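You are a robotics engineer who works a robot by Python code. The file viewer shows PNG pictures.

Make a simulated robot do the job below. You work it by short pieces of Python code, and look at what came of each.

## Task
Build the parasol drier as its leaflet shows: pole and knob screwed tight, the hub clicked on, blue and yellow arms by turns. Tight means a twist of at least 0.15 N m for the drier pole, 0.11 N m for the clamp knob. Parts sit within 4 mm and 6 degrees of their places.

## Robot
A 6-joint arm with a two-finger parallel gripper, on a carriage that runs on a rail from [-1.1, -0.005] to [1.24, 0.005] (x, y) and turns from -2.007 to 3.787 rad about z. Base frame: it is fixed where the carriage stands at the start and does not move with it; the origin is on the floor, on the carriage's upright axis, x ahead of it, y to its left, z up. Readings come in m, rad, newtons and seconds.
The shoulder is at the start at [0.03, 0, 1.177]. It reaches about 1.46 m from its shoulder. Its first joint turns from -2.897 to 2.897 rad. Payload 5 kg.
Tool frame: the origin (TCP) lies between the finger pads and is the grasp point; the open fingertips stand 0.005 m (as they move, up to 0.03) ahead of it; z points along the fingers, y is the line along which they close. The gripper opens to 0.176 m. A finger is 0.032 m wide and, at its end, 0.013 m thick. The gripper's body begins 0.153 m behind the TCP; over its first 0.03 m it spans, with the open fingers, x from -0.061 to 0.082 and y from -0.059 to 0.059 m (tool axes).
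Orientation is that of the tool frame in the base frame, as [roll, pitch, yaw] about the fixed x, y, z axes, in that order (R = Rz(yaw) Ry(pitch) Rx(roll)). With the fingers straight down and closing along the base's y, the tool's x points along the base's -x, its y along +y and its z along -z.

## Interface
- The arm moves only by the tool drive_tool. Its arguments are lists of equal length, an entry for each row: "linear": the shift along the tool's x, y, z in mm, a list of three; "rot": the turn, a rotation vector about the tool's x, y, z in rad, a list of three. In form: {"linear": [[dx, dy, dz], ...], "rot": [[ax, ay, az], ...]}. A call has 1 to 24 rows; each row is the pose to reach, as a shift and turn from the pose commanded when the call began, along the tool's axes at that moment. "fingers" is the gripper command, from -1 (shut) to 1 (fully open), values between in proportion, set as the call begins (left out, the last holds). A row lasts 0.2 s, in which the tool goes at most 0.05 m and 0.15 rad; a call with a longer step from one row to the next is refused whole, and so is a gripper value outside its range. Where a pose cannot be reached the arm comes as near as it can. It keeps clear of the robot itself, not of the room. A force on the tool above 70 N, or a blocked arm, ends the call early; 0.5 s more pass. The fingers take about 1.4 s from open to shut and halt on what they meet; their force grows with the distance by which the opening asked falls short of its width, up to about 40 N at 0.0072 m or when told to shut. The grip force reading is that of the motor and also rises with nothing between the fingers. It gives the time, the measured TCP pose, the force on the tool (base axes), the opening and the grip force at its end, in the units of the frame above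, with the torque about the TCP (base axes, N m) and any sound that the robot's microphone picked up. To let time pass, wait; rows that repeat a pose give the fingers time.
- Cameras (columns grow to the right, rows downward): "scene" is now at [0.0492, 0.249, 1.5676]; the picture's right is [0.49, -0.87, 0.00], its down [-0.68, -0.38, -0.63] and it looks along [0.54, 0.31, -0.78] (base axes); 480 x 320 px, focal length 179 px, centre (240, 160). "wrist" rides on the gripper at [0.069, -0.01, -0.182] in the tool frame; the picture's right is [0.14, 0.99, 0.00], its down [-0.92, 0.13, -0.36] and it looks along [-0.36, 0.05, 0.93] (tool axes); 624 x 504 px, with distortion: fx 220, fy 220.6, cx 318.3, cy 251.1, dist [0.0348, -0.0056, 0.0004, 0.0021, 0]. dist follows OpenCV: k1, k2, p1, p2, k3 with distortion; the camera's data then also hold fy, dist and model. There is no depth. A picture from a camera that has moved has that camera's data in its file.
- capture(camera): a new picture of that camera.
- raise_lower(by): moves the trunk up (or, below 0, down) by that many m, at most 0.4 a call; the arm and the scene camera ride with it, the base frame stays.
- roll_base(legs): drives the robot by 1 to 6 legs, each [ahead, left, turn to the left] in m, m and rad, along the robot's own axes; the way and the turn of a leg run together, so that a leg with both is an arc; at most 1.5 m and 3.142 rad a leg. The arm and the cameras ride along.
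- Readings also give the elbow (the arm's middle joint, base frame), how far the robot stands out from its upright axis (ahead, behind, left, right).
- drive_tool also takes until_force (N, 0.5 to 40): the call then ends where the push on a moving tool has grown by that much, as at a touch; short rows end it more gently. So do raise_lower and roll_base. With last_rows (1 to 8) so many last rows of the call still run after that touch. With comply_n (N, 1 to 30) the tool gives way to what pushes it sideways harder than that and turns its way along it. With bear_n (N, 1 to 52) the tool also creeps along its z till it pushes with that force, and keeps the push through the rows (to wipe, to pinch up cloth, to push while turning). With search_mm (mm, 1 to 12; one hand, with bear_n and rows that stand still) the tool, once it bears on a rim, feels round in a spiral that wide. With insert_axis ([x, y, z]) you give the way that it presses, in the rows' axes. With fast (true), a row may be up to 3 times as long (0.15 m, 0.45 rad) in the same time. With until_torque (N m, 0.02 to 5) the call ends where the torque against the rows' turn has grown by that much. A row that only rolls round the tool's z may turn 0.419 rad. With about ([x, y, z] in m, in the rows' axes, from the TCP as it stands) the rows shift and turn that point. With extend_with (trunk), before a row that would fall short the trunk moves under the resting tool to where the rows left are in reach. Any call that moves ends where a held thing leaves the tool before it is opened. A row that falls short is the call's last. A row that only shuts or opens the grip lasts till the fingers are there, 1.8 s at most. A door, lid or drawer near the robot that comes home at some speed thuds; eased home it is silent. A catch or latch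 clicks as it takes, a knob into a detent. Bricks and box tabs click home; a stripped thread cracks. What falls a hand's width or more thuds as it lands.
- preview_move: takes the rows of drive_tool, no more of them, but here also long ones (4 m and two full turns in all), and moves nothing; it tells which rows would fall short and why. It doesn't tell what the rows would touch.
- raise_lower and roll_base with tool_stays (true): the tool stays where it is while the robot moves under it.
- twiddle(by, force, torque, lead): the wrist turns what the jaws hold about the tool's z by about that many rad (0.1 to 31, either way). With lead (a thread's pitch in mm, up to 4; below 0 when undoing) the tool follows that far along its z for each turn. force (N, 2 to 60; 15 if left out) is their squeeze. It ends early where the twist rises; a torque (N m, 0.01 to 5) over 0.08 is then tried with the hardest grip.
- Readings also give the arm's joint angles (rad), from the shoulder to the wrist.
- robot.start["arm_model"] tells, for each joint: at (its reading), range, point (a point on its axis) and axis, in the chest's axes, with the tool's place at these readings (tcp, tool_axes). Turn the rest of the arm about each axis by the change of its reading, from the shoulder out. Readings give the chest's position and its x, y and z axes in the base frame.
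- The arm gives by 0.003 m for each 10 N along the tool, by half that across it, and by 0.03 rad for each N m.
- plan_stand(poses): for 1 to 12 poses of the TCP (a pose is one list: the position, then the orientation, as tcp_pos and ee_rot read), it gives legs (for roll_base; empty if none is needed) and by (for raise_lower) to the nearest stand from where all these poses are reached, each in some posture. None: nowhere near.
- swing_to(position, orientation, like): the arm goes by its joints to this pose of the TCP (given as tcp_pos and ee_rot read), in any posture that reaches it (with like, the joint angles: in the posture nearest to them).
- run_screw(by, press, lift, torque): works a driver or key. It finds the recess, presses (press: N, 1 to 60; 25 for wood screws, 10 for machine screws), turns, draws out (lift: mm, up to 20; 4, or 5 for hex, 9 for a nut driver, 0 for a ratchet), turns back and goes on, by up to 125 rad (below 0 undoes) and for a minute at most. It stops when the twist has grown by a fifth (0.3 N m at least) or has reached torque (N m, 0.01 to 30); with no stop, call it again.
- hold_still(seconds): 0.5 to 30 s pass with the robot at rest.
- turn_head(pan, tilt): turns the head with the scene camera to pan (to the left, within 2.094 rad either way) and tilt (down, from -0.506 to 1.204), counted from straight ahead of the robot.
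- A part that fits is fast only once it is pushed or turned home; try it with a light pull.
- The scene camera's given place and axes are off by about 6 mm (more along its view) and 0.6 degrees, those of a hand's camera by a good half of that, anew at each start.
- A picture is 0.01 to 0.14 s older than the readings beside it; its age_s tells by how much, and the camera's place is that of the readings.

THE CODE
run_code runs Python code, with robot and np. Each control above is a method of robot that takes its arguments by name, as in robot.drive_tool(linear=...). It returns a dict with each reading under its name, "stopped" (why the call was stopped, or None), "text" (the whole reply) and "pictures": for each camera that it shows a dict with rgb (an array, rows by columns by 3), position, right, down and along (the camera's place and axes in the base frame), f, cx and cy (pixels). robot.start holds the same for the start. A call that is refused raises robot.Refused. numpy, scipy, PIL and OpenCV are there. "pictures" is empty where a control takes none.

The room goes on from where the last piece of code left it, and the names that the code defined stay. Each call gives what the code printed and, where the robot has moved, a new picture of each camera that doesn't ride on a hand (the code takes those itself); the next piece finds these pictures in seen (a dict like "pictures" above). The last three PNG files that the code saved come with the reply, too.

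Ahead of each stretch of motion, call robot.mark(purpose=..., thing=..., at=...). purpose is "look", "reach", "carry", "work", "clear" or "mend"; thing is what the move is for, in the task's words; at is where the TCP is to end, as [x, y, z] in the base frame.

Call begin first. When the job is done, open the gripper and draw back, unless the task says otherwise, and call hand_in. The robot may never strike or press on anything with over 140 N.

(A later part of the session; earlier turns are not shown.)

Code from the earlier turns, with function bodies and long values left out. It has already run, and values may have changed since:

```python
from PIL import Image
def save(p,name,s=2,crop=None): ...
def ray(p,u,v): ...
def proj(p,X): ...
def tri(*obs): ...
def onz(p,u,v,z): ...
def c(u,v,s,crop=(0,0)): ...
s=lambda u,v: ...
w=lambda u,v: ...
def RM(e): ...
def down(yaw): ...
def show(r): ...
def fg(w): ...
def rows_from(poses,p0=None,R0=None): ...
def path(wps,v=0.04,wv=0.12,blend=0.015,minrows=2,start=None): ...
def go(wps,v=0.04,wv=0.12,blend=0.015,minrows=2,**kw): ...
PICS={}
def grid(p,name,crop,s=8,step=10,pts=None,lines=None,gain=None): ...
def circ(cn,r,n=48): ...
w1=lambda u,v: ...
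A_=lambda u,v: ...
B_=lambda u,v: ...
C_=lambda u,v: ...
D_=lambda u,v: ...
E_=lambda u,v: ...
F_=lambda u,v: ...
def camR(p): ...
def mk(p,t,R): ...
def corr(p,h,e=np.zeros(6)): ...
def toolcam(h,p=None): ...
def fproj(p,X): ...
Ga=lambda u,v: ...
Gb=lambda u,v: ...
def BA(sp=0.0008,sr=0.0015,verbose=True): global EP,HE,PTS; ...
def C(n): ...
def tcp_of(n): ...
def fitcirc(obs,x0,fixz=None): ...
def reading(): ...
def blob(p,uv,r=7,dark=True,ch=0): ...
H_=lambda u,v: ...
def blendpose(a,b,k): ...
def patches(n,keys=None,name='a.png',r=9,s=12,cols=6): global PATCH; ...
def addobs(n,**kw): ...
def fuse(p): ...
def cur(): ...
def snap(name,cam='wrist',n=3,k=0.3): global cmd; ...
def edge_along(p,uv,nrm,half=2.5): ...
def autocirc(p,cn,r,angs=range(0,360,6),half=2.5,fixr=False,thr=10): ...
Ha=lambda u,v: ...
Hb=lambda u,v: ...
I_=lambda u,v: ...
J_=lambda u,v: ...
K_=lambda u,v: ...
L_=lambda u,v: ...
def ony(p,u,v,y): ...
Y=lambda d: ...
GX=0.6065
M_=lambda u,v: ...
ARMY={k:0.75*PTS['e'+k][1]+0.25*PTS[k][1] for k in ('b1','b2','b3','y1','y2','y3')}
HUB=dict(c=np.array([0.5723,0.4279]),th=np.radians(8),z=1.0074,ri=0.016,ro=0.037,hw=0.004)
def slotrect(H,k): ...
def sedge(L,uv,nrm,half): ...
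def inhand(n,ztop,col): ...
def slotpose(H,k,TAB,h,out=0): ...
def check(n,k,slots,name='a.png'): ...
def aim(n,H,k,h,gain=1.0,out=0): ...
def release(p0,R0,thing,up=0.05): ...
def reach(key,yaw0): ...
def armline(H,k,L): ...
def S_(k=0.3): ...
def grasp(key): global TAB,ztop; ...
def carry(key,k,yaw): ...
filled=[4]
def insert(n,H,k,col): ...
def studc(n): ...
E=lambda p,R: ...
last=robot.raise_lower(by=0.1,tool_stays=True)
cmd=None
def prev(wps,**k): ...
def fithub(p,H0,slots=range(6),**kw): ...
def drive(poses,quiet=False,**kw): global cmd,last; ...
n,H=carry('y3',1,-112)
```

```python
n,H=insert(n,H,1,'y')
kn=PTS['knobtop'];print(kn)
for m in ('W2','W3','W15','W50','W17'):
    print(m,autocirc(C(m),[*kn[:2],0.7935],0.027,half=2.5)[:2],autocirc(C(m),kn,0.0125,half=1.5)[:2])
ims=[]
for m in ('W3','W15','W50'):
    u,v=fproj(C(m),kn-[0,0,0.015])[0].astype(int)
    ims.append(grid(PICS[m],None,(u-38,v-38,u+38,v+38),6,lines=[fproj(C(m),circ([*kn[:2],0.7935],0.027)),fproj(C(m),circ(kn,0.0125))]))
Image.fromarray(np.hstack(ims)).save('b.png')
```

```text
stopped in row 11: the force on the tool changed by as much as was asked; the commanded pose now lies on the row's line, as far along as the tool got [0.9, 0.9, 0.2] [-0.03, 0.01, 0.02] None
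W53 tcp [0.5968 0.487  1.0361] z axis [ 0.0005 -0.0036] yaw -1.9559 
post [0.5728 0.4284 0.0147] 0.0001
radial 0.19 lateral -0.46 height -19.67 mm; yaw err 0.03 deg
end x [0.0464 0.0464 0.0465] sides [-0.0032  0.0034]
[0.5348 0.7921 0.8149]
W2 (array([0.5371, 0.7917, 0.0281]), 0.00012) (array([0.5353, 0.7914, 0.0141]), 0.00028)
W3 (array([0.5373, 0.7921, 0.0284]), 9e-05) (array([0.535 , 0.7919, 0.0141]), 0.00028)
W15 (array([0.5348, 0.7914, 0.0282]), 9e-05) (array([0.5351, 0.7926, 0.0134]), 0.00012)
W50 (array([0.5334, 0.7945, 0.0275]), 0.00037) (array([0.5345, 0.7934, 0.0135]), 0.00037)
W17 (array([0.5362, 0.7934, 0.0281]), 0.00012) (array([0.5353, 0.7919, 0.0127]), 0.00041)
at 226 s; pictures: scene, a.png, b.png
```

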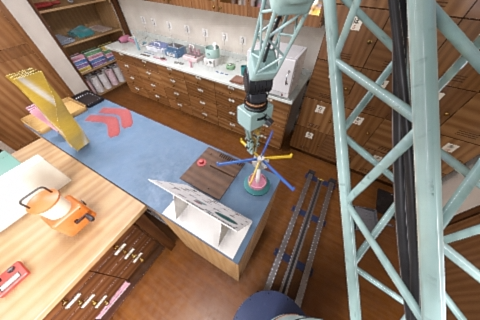

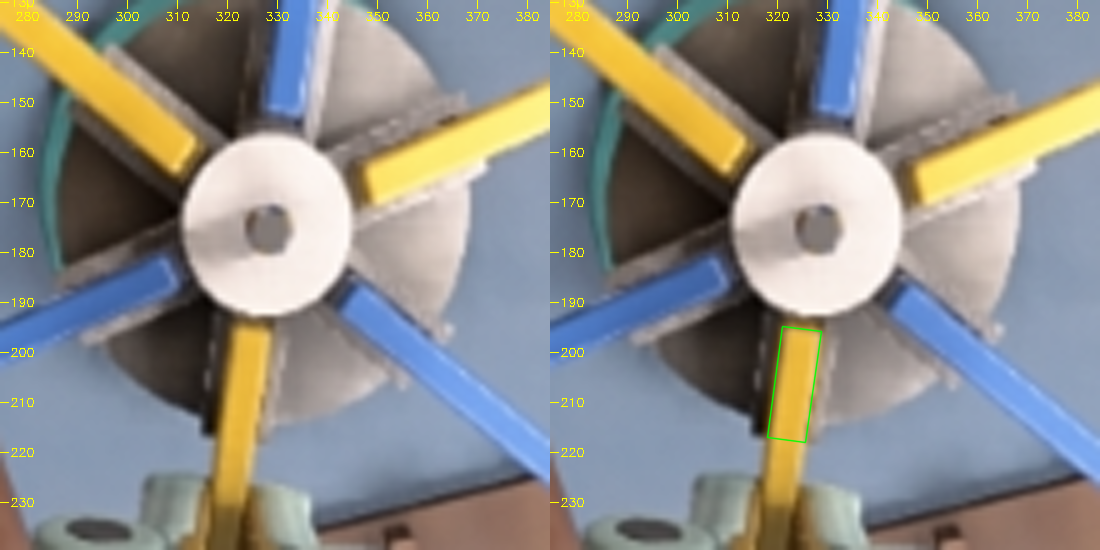

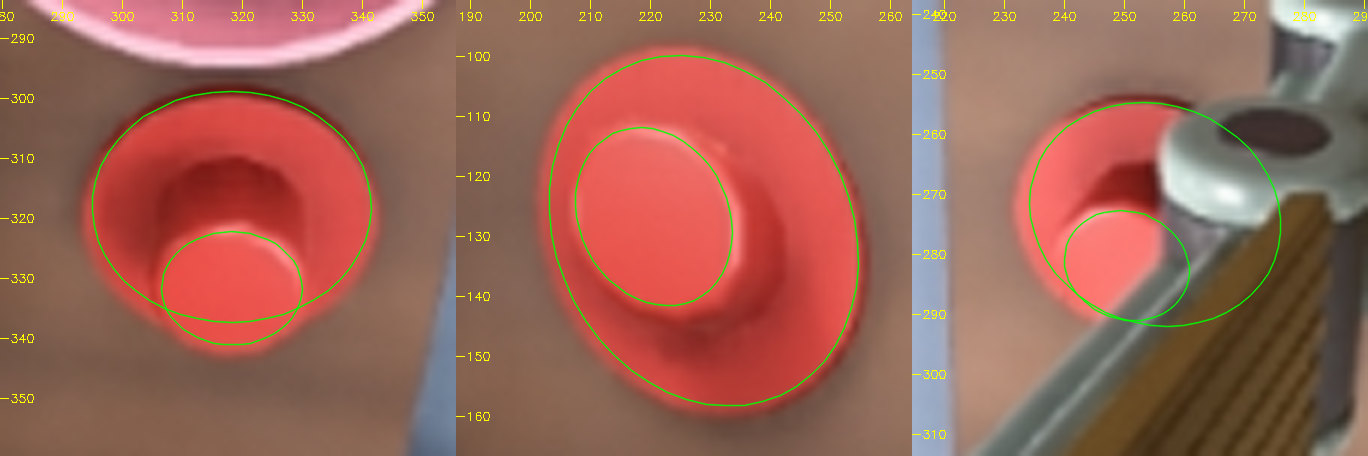

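```python
p0,R0=cmd
robot.mark(purpose='work',thing='yellow arm',at=p0.tolist())
drive([(p0-[0,0,z],R0) for z in (0.0015,0.003,0.003)]);n=S_(0)
filled.append(1);release(p0,R0,'yellow arm');n=S_();fithub(C(n),HUB,[]);nAll=n
grid(PICS[n],'b.png',(60,0,580,380),2,step=50,pts=np.vstack([fproj(C(n),armline(HUB,k,0.1855 if k%2==0 else 0.1308)) for k in filled]))
kn=np.array([0.535,0.792])
robot.mark(purpose='reach',thing='clamp knob',at=[*kn,0.828])
go([([0.545,0.75,1.08],Y(-55)),([*kn,0.93],Y(0)),([*kn,0.865],Y(0))],wv=0.145,v=0.045,blend=0.012,fingers=fg(0.05))
n=S_();print(autocirc(C(n),[*kn,0.795],0.028,np.r_[-50:51:5,140:221:5],half=2.5)[:2],autocirc(C(n),[*kn,0.8145],0.0138,half=1.5)[:2])
grid(PICS[n],'a.png',(270,185,370,285),8,lines=[fproj(C(n),circ([*kn,0.795],0.028)),fproj(C(n),circ([*kn,0.8145],0.0138))])
```

```text
{'clock': 226.7, 'tcp_pos': [0.5974, 0.4873, 1.0361], 'ee_rot': [-3.138, -0.001, -1.956], 'force': [0.0, -0.6, 7.5], 'ft_torque': [-0.31, 0.12, 0.02], 'opening': 0.0069, 'grip_force': 39.2, 'joint angles': [-0.71, 0.709, 0.0, 1.868, -0.005, 0.567, -0.471], 'stopped': None}
  >> joints allow a turn about the tool's z of: [3.491, -2.443]
W54 tcp [0.597  0.4872 1.0358] z axis [ 0.0029 -0.0018] yaw -1.9563 ('err', array([0.0002, 0.0003, 0.0027]), array([ 0.0019, -0.0025, -0.0004]))
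W55 tcp [0.5968 0.4868 1.0864] z axis [0.0025 0.0049] yaw -1.9553 ('err', array([ 0.    , -0.0002,  0.0003]), array([ 0.0086, -0.0021,  0.0007]))
post [0.573  0.4288 0.0148] 7e-05
{'clock': 232.4, 'tcp_pos': [0.5341, 0.7938, 0.8667], 'ee_rot': [-3.135, 0.0, 0.004], 'force': [0.2, 0.3, 0.3], 'ft_torque': [-0.05, 0.04, -0.02], 'opening': 0.0498, 'grip_force': 0.2, 'joint angles': [-1.002, 1.103, 0.0, 1.337, 0.007, 0.695, -2.147], 'stopped': None}
  >> joints allow a turn about the tool's z of: [5.061, -0.873]
W56 tcp [0.5347 0.7943 0.8661] z axis [-0.      0.0078] yaw 0.004 ('err', array([-0.0003,  0.0023,  0.0011]), array([0.0078, 0.    , 0.004 ]))
(array([0.5346, 0.7933, 0.0279]), 0.00012) (array([0.535 , 0.7941, 0.0137]), 0.00019)
at 232 s; pictures: scene, b.png, a.png
```

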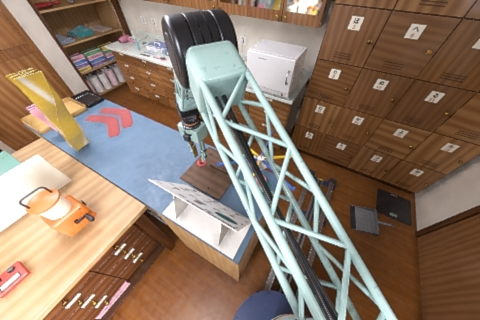

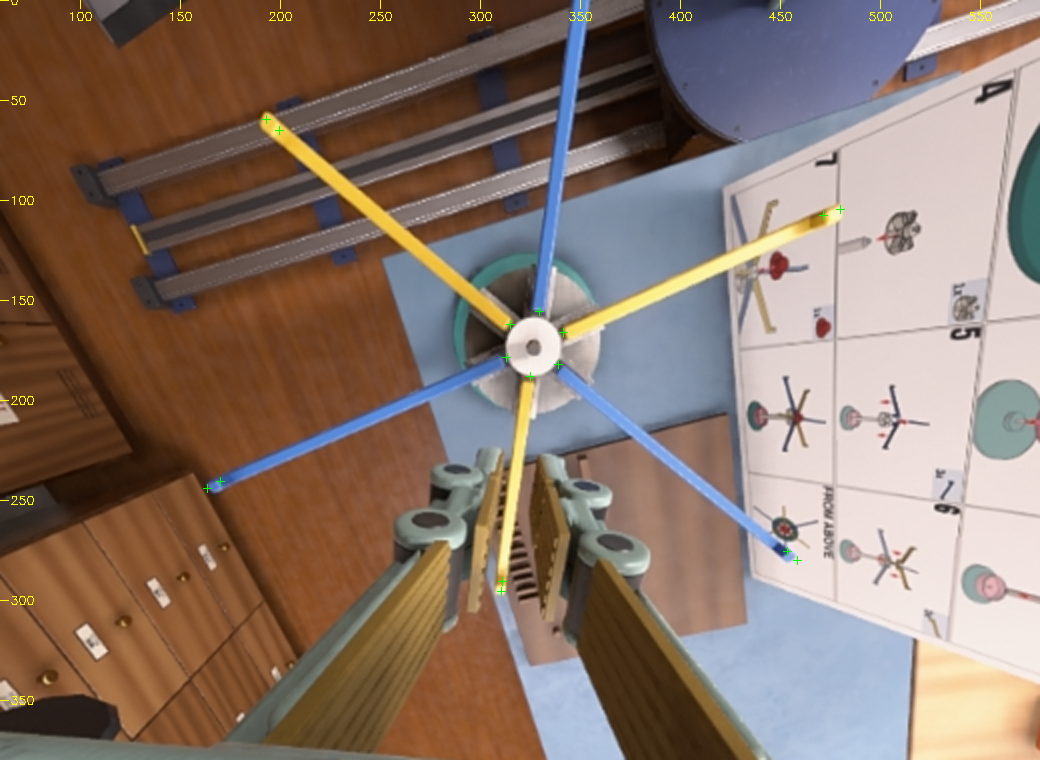

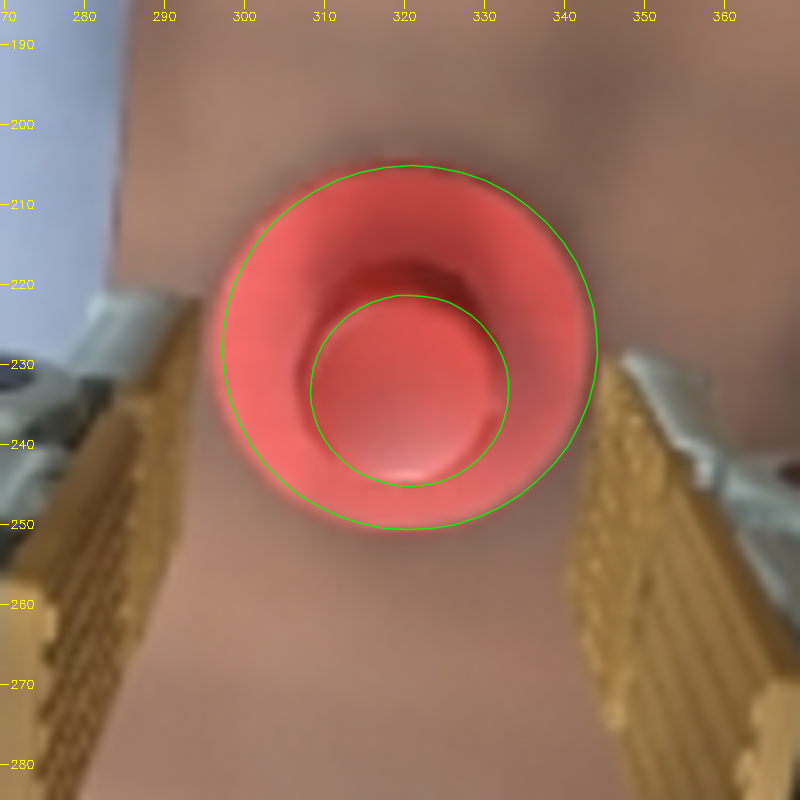

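```python
go([([0.5349,0.7922,0.829],Y(0))],v=0.015,quiet=True)
drive([cmd]*2,fingers=fg(0.019))
n=S_();t,R=tcp_of(n);x=autocirc(C(n),[*t[:2],0.795],0.028,np.r_[-55:56:5,140:221:5],half=2.5);print(x[:2])
KB=R.T@(np.r_[x[0][:2],0.7905]-t);print('knob bottom in tool',KB)
grid(PICS[n],'b.png',(270,190,370,290),6,lines=[fproj(C(n),circ([*x[0][:2],0.795],0.028))])
assert 0.025<last['opening']<0.031
p0,R0=cmd;Rk=Y(6);tg=np.r_[0.5724,0.4279,1.031+0.007]-Rk@KB
robot.mark(purpose='carry',thing='clamp knob',at=(tg-[0,0,0.014]).tolist())
wp=[(p0+[0,0,0.20],Y(0)),([0.542,0.72,1.10],Y(2)),([tg[0],tg[1],1.105],Rk),(tg,Rk)]
if prev(wp,blend=0.008):
    go(wp,blend=0.008)
    n=S_();save(PICS[n],'a.png',2)
```

```text
{'clock': 234.8, 'tcp_pos': [0.5363, 0.7918, 0.8303], 'ee_rot': [-3.142, -0.004, 0.002], 'force': [0.2, 0.9, -0.3], 'ft_torque': [-0.01, -0.01, 0.01], 'opening': 0.0302, 'grip_force': 38.8, 'joint angles': [-1.004, 1.147, 0.0, 1.321, -0.005, 0.67, -2.136], 'stopped': None}
  >> mean force: [0.15, 0.01, 0.16]
  >> joints allow a turn about the tool's z of: [5.061, -0.873]
W57 tcp [0.5357 0.792  0.8301] z axis [0.0041 0.0008] yaw 0.002 ('err', array([ 0.0008, -0.0002,  0.0011]), array([ 0.0008, -0.0041,  0.002 ]))
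(array([0.535 , 0.7922, 0.028 ]), 0.00011)
knob bottom in tool [-0.0008 -0.0002  0.0396]
every row is in reach
{'clock': 238.7, 'tcp_pos': [0.5721, 0.4261, 1.0772], 'ee_rot': [3.14, 0.003, 0.102], 'force': [-0.8, -0.5, 0.6], 'ft_torque': [0.07, -0.07, -0.01], 'opening': 0.0302, 'grip_force': 38.9, 'joint angles': [-0.667, 0.604, 0.0, 1.986, -0.002, 0.555, -2.573], 'stopped': None}
  >> joints allow a turn about the tool's z of: [5.585, -0.349]
W58 tcp [0.5722 0.4267 1.0768] z axis [-0.0016 -0.0017] yaw 0.1006 ('err', array([-0.001 , -0.0011, -0.0008]), array([-0.0017,  0.0016, -0.0041]))
at 239 s; pictures: scene, b.png, a.png
```

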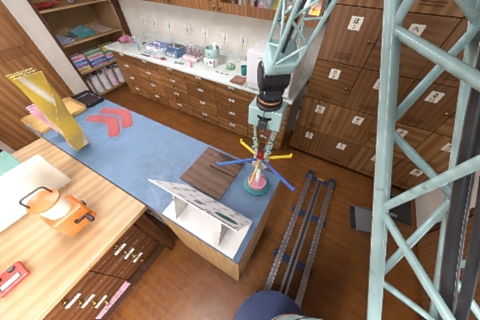

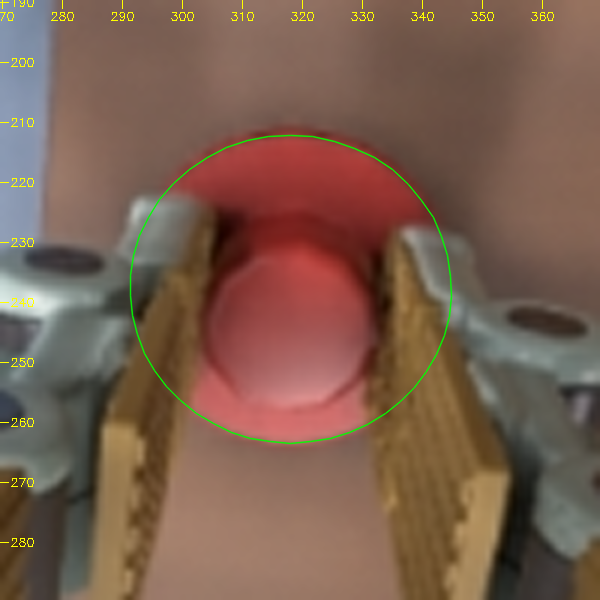

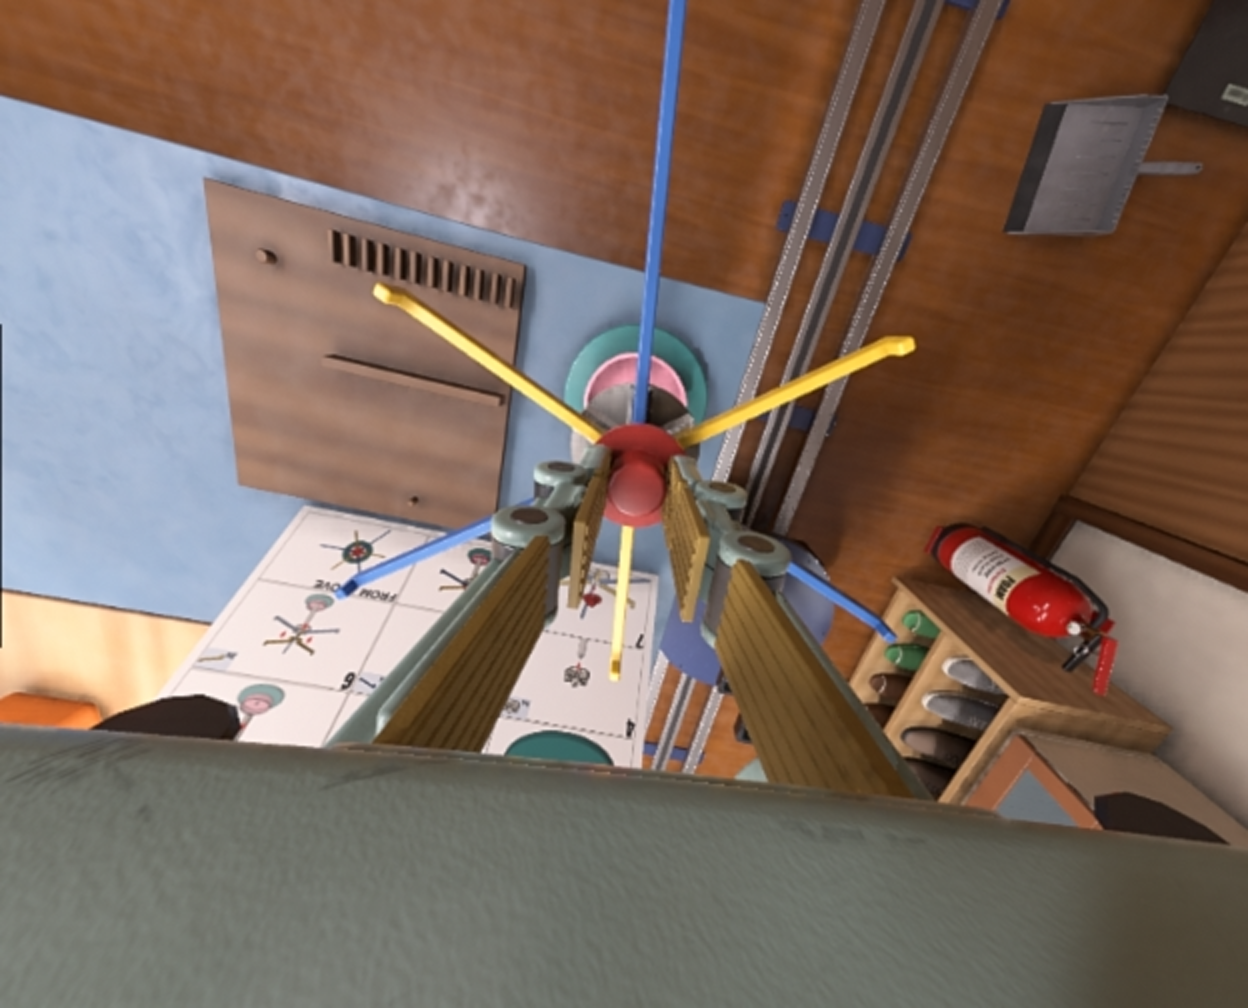

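```python
def armcen(n,ks,rs,z=1.019):
    p=C(n);im=p['rgb'].astype(float);A=[];b=[]
    for k in ks:
        L=(im[...,2]-im[...,0]) if k%2==0 else (im[...,1]-im[...,2])
        a=HUB['th']+k*np.pi/3;d=np.array([np.cos(a),np.sin(a),0]);nn=np.array([-d[1],d[0],0]);o=np.r_[HUB['c'],z];ls=[]
        for r in rs:
            e=[]
            for s in (-1,1):
                uv,uv2=fproj(p,[o+d*r+nn*s*0.0035,o+d*r+nn*s*0.0034]);q,g=sedge(L,uv,(uv2-uv)/np.linalg.norm(uv2-uv),3);e.append((onz(p,*q,z)-o)@nn)
            ls.append(e)
        print(k,np.median(ls,0))
armcen(n,[0,1,5,3],np.linspace(0.05,0.06,5))
for m,yw in (('W20',160),('W19',158),(n,6)):
    print(m,autocirc(C(m),[0.572,0.4277,0.974],0.0435,yw+np.arange(-95,96,4),half=2)[:2],autocirc(C(m),[0.572,0.4277,0.79],0.0745,yw+np.arange(-95,96,4),half=2)[:2])
t,R=tcp_of(n);print(t+R@KB)
grid(PICS[n],'a.png',(260,160,380,280),8,lines=[fproj(C(n),circ([0.572,0.4277,0.974],0.0435))]+[fproj(C(n),armline(HUB,k,0.13)) for k in range(6)])
```

```text
0 [-0.0027  0.004 ]
1 [-0.0046  0.0029]
5 [-0.0029  0.0057]
3 [-0.0045  0.0029]
W20 (array([0.5742, 0.4271, 0.0428]), 0.0002) (array([0.5715, 0.4273, 0.0742]), 0.00014)
W19 (array([0.5746, 0.427 , 0.043 ]), 0.00038) (array([0.5718, 0.4274, 0.0744]), 0.00011)
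W58 (array([0.5698, 0.4277, 0.0428]), 0.00026) (array([0.5717, 0.4293, 0.0744]), 0.00017)
[0.5713 0.4267 1.0372]
at 239 s; pictures: a.png
```

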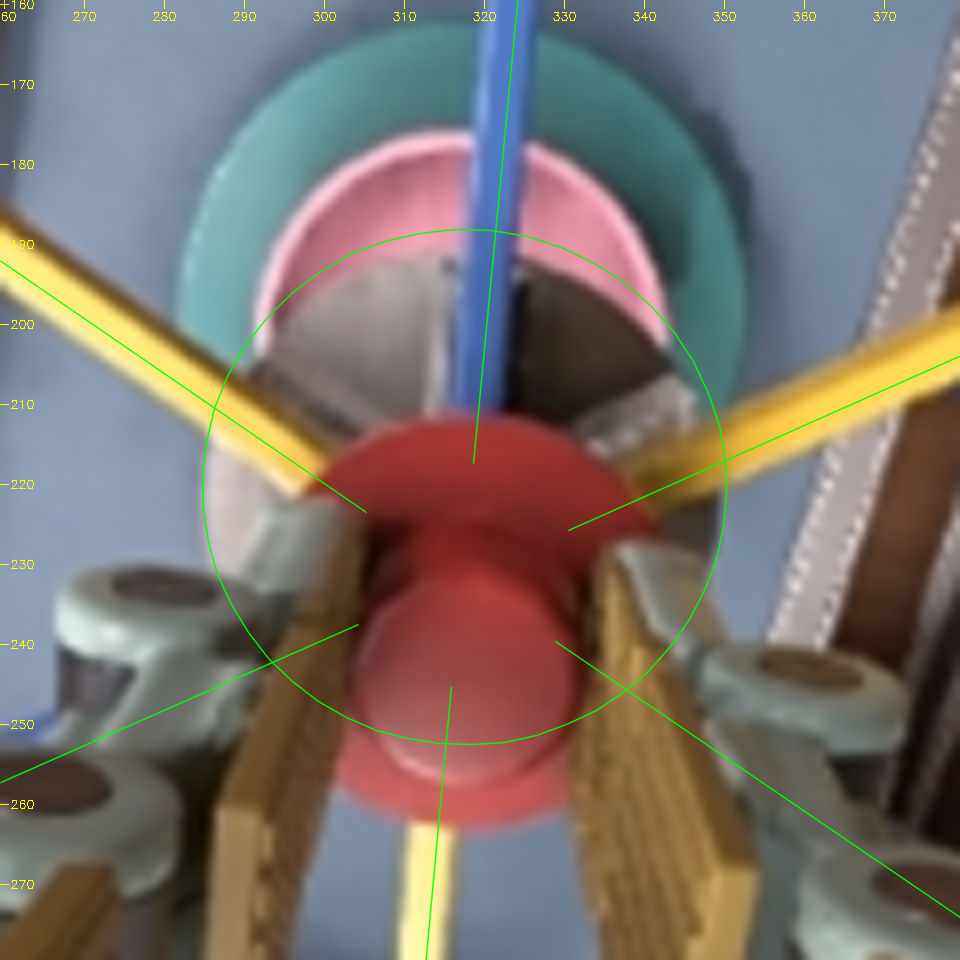

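```python
p0,R0=cmd;d=np.array([0.0007,0.0013,0])
drive([(p0+d-[0,0,z],R0) for z in np.arange(1,11)*0.002],until_force=4)
n=S_();t,R=tcp_of(n);print(t+R@KB);armcen(n,[0,1,5,3],np.linspace(0.05,0.06,5))
```

```text
{'clock': 240.7, 'tcp_pos': [0.5737, 0.4278, 1.0647], 'ee_rot': [3.14, 0.003, 0.102], 'force': [-0.6, -0.9, -0.3], 'ft_torque': [0.01, -0.04, 0.0], 'opening': 0.0302, 'grip_force': 38.6, 'joint angles': [-0.668, 0.62, 0.0, 1.99, -0.002, 0.534, -2.573], 'stopped': "stopped in row 8: the force on the tool changed by as much as was asked; the commanded pose now lies on the row's line, as far along as the tool got"}
  >> joints allow a turn about the tool's z of: [5.585, -0.349]
  >> stopped in row 8: the force on the tool changed by as much as was asked; the commanded pose now lies on the row's line, as far along as the tool got
W59 tcp [0.5726 0.4287 1.0646] z axis [-0.0032 -0.0012] yaw 0.1 
[0.5716 0.4288 1.025 ]
0 [-0.002   0.0047]
1 [-0.0038  0.0034]
5 [-0.0029  0.0059]
3 [-0.0053  0.0024]
at 241 s; pictures: scene
```

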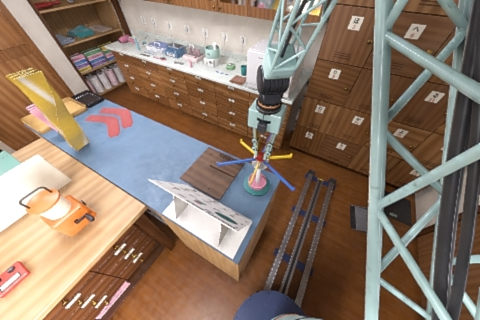

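```python
robot.mark(purpose='work',thing='clamp knob',at=[0.5724,0.428,1.059])
angs=np.linspace(0,5.3,16)
last=robot.drive_tool(linear=[[0,0,0]]*len(angs),rot=[[0,0,float(a)] for a in angs],bear_n=4,until_torque=0.12);cmd=None;show(last)
n=S_()
def allarms(n,name='a.png'): grid(PICS[n],name,(0,0,624,400),2,step=50,pts=np.vstack([fproj(C(n),armline(HUB,k,0.1855 if k%2==0 else 0.1308))[2:] for k in range(6)]))
allarms(n)
```

```text
{'clock': 246.4, 'tcp_pos': [0.5728, 0.4281, 1.0629], 'ee_rot': [3.14, 0.0, 1.082], 'force': [-0.8, -1.2, 3.8], 'ft_torque': [-0.02, 0.13, 0.02], 'opening': 0.0302, 'grip_force': 38.4, 'joint angles': [-0.668, 0.621, 0.0, 1.991, -0.002, 0.529, 2.73], 'stopped': None}
  >> joints allow a turn about the tool's z of: [0.175, -5.585]
W60 tcp [0.5725 0.4284 1.0632] z axis [ 0.0006 -0.0012] yaw 1.0821
at 246 s; pictures: scene, a.png
```

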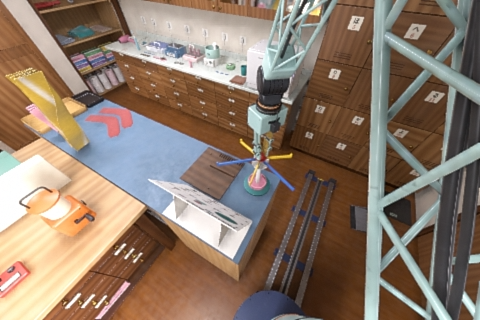

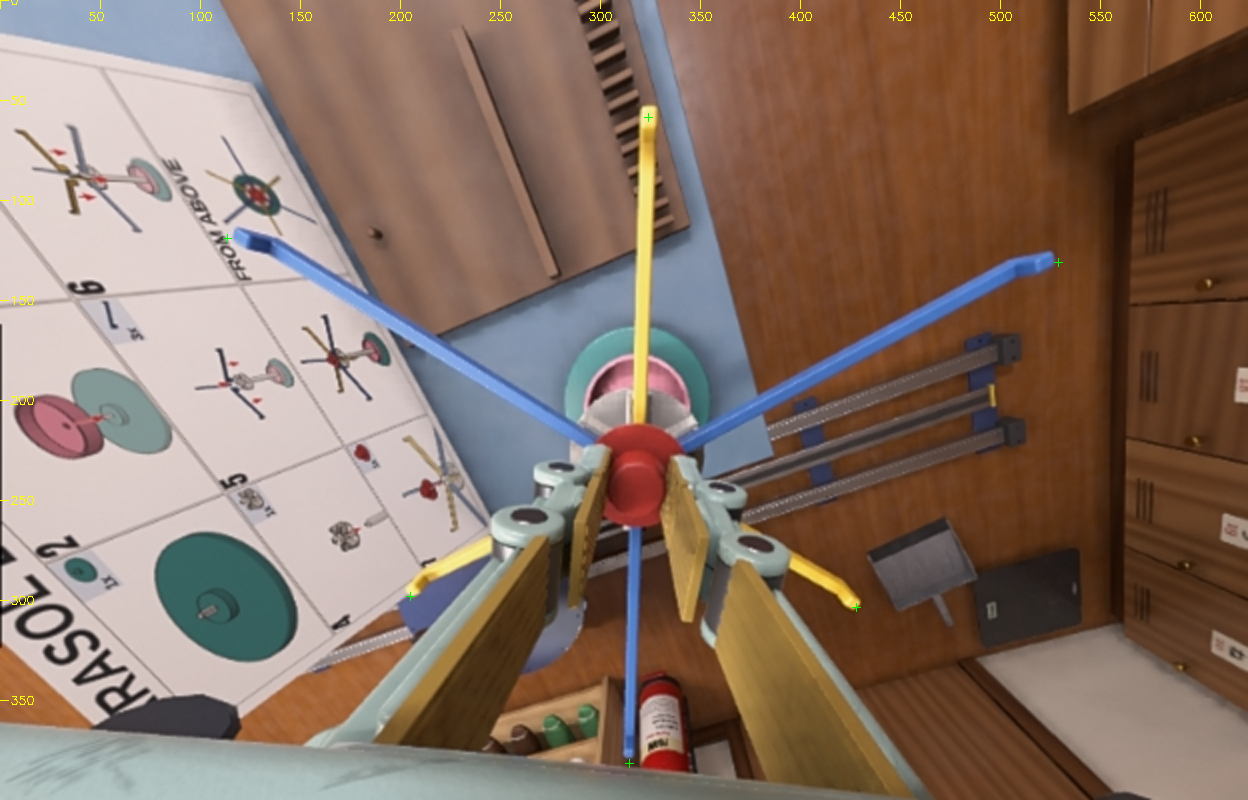

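```python
last=robot.twiddle(by=24,force=20,torque=0.16,lead=1.3);cmd=None;show(last)
n=S_();allarms(n)
```

```text
{'clock': 306.6, 'tcp_pos': [0.5731, 0.428, 1.0588], 'ee_rot': [3.128, 0.009, -1.776], 'force': [-0.3, 0.9, 0.1], 'ft_torque': [0.02, 0.0, 0.01], 'opening': 0.0444, 'grip_force': 0.0, 'joint angles': [-0.658, 0.628, 0.0, 1.991, 0.033, 0.525, -0.737], 'stopped': 'the twist at the wrist rose to the torque asked for'}
  >> mean force: [0.16, 0.58, -0.19]
  >> fingers rolled: 19.478
  >> strokes: 9
  >> stopped: the twist at the wrist rose to the torque asked for
W61 tcp [0.5727 0.4277 1.0586] z axis [-0.0127  0.0112] yaw -1.7753
at 307 s; pictures: scene, a.png
```

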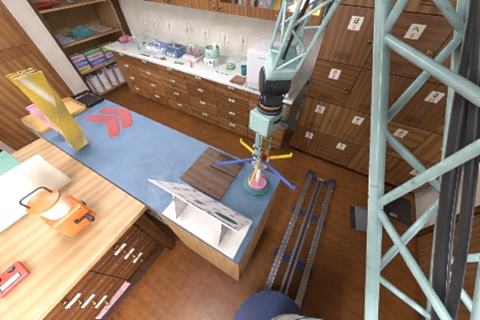

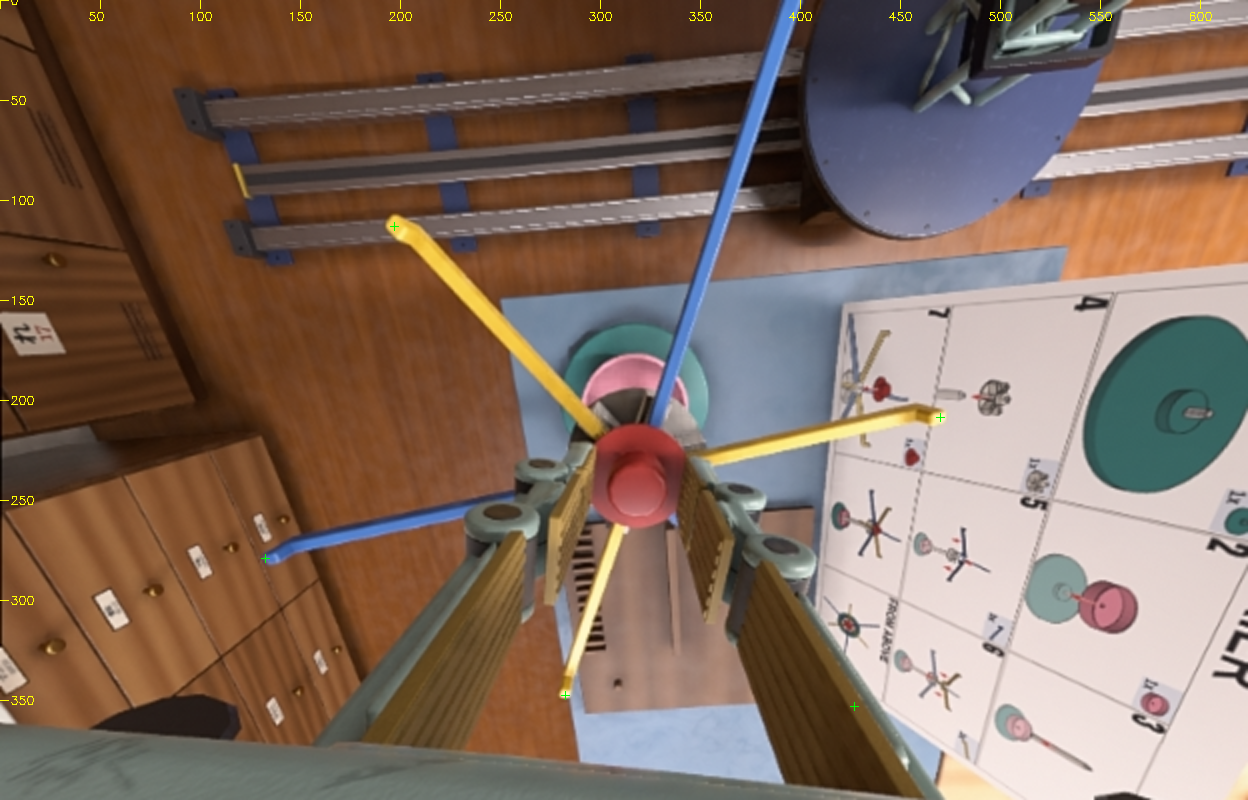

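```python
p0,R0=cmd;Re=down(-1.775)
wp=[(p0+[0,0,0.06],Re),([0.64,0.46,1.21],Re)]
if prev(wp,blend=0.01):
    robot.mark(purpose='clear',thing='clamp knob',at=[0.64,0.46,1.21])
    go(wp,v=0.03,blend=0.01,fingers=1)
    n=S_();allarms(n)
    print('knob',autocirc(C(n),[*HUB['c'],1.0235],0.028,half=2.5)[:2])
    for k in range(6): print(k,fproj(C(n),armline(HUB,k,0.1855 if k%2==0 else 0.1308))[2])
    Sf=snap('Sf','scene');save(Sf,'b.png',6,(140,120,320,250))
```

```text
every row is in reach
{'clock': 308.7, 'tcp_pos': [0.6395, 0.4595, 1.2088], 'ee_rot': [3.138, -0.001, -1.775], 'force': [0.0, 0.3, -0.1], 'ft_torque': [-0.03, 0.03, 0.01], 'opening': 0.176, 'grip_force': 0.0, 'joint angles': [-0.646, 0.545, 0.0, 1.723, 0.002, 0.878, -0.723], 'stopped': None}
  >> joints allow a turn about the tool's z of: [3.665, -2.269]
W62 tcp [0.6398 0.4595 1.209 ] z axis [-0.0029 -0.0008] yaw -1.7756 ('err', array([-0.0002, -0.0005, -0.001 ]), array([-0.0008,  0.0029, -0.0006]))
knob (array([0.5738, 0.4276, 0.028 ]), 0.00017)
0 [238.2696 214.858 ]
1 [329.1411 268.2373]
2 [428.6474 273.1593]
3 [456.6871 165.8898]
4 [421.646   24.2955]
5 [294.0459 106.2963]
at 309 s; pictures: scene, a.png, b.png
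```

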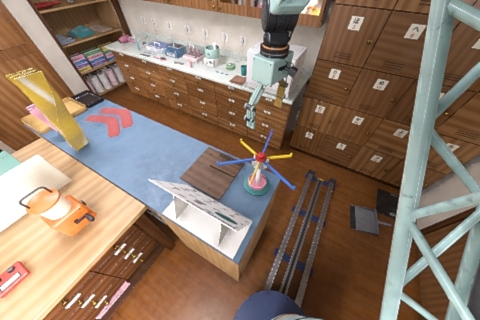

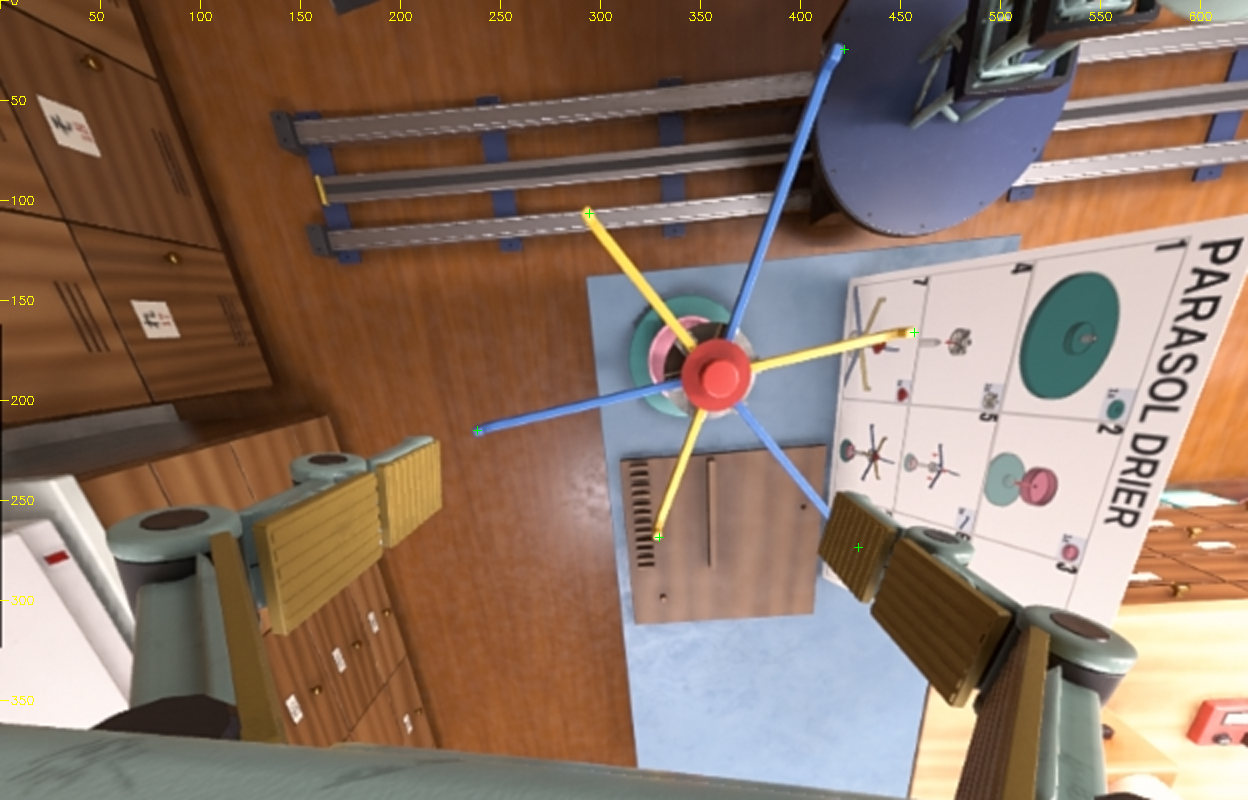

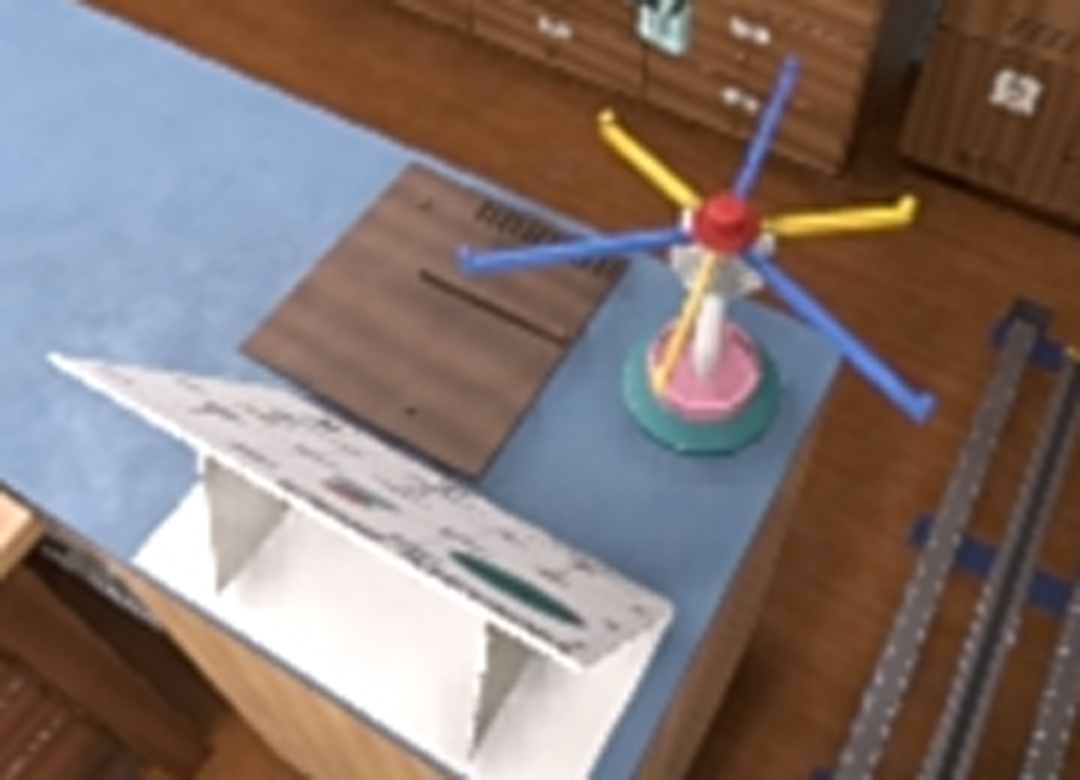

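Request:
hand_in()

```text
Handed in.
```

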